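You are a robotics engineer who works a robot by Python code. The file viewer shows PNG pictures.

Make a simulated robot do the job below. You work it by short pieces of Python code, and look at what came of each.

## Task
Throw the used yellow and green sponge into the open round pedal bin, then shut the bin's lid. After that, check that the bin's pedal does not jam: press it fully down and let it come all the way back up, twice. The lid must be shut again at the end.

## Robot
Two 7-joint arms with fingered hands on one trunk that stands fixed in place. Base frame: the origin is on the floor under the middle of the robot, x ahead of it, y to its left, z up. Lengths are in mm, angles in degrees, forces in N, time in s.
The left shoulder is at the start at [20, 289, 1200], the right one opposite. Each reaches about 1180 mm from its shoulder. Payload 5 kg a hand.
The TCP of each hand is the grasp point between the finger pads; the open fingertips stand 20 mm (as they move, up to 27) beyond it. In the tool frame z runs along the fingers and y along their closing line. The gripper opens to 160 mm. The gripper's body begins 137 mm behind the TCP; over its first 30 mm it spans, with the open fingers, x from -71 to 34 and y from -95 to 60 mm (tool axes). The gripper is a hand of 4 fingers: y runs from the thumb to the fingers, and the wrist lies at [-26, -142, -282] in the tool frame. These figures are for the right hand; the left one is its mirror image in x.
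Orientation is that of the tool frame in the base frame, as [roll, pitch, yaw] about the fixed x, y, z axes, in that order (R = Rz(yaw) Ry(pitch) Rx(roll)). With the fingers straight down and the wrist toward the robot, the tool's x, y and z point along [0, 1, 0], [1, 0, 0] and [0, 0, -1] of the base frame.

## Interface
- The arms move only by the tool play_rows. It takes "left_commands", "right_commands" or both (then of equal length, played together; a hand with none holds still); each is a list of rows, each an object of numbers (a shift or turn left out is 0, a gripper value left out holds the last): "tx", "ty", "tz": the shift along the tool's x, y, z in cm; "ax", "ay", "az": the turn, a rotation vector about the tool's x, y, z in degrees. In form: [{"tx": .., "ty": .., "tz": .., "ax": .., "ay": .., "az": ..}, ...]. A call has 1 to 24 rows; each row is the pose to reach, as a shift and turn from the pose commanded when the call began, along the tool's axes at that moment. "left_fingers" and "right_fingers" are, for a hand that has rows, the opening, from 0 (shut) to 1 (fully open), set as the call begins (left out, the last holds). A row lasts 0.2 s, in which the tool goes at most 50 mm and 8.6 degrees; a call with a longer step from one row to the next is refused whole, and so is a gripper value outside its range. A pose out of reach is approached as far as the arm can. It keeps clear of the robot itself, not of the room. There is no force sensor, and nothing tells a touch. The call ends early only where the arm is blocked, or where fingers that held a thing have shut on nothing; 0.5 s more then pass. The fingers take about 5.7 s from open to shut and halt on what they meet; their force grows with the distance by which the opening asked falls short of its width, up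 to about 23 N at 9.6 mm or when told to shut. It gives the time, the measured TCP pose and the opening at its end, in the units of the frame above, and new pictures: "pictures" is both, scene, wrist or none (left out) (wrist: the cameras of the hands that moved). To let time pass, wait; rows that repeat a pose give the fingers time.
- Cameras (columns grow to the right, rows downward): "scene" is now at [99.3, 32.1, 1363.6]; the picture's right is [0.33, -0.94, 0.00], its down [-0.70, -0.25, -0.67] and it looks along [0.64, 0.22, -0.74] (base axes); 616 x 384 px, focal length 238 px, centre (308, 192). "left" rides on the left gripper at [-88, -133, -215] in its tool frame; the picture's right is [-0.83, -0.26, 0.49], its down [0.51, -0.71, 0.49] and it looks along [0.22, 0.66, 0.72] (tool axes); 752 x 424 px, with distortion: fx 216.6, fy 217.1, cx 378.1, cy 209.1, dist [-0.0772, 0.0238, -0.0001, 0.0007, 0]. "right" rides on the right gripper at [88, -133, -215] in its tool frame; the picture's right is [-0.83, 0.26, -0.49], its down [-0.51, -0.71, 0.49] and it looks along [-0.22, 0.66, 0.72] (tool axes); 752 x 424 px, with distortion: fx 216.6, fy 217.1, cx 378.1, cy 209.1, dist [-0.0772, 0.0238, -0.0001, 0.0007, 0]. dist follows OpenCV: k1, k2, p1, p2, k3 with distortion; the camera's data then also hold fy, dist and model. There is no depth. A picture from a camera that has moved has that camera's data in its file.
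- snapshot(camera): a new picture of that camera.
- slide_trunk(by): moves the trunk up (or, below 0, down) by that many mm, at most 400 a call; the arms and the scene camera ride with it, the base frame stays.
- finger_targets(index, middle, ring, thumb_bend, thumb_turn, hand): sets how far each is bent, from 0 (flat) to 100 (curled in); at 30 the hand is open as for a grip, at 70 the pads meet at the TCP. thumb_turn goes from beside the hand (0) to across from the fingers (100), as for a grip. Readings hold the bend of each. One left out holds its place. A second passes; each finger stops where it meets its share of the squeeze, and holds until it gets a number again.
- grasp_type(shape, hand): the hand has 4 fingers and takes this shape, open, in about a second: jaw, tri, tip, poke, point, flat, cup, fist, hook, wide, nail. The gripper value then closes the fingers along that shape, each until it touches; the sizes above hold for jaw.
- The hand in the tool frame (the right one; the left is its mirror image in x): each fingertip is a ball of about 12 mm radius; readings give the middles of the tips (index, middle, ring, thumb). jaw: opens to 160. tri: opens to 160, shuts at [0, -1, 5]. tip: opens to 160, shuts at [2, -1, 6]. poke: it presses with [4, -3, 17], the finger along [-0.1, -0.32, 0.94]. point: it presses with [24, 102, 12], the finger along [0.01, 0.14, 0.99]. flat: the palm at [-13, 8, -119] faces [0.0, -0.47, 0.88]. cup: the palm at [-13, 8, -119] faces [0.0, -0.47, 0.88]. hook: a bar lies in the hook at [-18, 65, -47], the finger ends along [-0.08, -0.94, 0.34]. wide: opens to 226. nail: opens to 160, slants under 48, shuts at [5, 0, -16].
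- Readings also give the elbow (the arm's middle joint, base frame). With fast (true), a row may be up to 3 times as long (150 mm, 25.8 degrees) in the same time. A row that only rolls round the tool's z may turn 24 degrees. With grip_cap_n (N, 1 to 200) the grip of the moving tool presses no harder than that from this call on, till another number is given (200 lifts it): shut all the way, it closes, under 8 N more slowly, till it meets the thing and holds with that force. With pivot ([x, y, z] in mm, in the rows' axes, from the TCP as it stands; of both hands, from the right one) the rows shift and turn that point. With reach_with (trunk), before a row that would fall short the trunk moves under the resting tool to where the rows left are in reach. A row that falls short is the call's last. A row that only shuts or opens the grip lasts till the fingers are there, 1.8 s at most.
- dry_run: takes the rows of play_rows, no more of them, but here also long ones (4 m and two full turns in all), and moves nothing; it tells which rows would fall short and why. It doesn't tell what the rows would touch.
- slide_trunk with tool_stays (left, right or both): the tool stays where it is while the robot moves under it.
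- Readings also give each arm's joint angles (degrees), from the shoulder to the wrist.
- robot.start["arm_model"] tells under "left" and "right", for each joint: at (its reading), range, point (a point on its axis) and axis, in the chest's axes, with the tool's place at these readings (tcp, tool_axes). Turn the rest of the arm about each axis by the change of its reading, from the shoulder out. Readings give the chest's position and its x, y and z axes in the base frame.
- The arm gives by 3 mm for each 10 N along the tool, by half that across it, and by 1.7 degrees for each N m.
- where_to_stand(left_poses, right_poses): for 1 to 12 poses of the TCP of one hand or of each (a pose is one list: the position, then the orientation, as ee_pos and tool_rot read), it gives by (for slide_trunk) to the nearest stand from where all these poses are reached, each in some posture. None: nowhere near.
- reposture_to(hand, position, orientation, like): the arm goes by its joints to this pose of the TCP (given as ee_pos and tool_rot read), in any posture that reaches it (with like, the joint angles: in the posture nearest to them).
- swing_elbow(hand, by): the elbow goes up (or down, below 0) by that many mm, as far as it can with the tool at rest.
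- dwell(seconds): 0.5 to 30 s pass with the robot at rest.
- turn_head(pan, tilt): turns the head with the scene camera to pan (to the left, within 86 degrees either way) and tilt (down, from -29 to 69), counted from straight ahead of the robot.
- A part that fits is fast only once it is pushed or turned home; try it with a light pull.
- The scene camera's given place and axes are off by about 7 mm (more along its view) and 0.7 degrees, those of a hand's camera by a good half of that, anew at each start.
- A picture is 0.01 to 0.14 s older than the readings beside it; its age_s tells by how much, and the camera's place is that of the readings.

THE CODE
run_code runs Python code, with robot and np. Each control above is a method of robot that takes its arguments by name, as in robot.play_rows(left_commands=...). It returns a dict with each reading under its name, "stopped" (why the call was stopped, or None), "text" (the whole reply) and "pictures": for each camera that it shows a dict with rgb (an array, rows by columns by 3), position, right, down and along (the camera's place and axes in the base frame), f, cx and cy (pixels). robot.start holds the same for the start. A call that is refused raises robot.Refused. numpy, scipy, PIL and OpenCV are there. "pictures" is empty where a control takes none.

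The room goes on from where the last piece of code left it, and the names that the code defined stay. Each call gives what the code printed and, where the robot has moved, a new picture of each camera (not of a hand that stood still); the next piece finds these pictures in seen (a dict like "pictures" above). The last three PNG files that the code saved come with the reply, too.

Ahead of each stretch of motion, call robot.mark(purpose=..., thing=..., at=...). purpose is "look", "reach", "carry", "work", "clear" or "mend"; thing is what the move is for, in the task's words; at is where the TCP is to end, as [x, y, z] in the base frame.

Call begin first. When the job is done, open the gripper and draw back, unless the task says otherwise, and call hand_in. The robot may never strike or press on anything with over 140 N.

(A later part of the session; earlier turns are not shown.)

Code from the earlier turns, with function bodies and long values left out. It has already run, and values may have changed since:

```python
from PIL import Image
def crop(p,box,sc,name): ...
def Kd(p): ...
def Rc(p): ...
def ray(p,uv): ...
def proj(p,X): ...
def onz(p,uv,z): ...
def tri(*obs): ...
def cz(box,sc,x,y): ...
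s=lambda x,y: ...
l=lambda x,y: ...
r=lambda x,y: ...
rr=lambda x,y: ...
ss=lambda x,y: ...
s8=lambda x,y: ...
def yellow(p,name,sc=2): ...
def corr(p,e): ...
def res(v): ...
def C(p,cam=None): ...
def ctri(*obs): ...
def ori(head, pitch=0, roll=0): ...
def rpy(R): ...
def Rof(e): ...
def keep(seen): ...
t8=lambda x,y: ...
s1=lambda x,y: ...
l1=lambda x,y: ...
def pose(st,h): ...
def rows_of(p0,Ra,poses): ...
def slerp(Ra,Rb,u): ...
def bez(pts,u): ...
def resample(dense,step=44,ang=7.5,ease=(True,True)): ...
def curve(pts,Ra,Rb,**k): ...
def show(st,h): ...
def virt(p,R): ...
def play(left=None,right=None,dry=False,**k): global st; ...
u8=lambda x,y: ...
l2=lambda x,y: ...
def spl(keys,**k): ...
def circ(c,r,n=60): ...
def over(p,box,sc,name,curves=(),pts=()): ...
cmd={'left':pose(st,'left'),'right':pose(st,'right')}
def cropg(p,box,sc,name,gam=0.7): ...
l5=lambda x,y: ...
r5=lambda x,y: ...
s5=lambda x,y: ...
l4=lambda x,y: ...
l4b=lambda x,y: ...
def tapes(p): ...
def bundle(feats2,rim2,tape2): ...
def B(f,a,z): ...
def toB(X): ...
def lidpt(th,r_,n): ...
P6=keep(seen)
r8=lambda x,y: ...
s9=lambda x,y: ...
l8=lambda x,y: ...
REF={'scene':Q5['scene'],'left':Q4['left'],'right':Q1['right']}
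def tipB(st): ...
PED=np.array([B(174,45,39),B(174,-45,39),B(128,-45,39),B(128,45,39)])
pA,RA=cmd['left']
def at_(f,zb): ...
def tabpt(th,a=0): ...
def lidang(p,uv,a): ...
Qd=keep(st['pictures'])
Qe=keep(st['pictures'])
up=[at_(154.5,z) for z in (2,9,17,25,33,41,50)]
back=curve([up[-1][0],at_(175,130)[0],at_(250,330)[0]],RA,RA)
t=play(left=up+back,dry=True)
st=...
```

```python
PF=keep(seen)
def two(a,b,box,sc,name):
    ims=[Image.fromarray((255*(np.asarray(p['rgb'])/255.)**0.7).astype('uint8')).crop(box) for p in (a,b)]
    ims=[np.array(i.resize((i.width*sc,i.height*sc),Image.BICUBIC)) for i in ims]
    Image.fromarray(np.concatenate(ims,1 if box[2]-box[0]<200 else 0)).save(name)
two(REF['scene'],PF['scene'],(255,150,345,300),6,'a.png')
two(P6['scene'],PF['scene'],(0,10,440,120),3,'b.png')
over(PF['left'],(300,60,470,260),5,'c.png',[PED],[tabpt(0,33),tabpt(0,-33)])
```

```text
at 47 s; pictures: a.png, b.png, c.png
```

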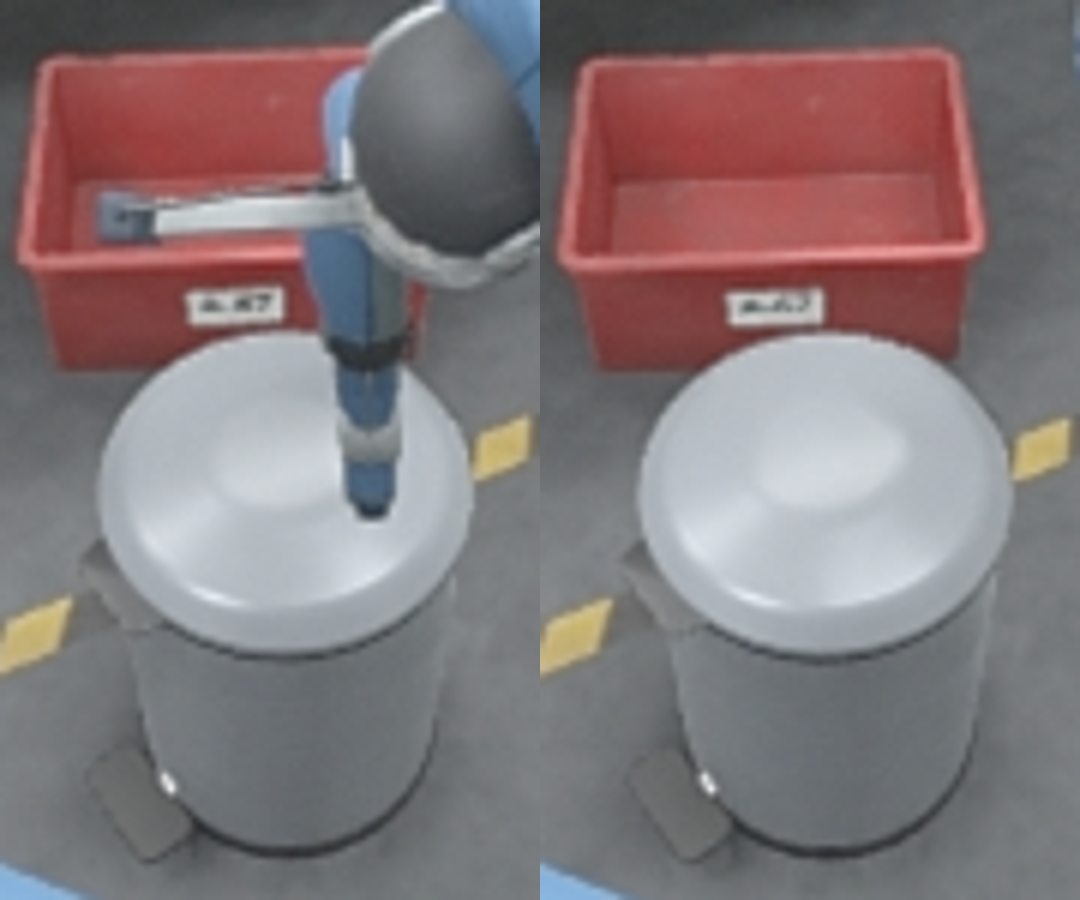

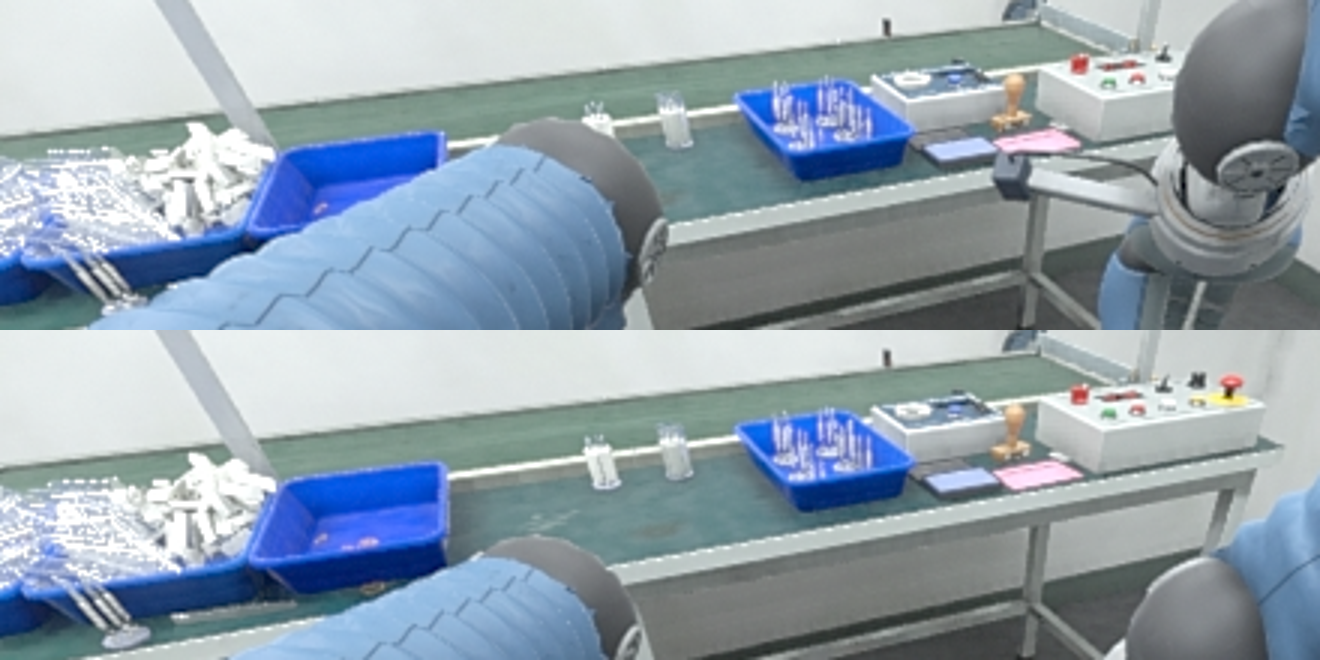

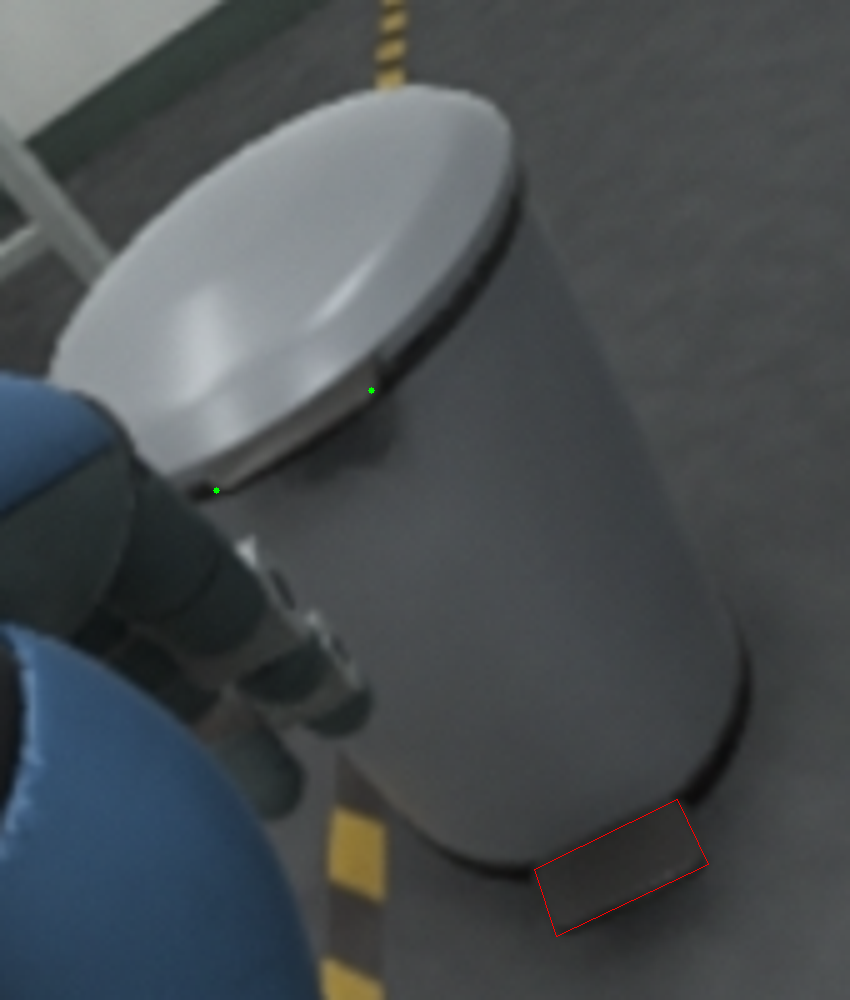

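Request:
hand_in()

```text
Handed in.
```

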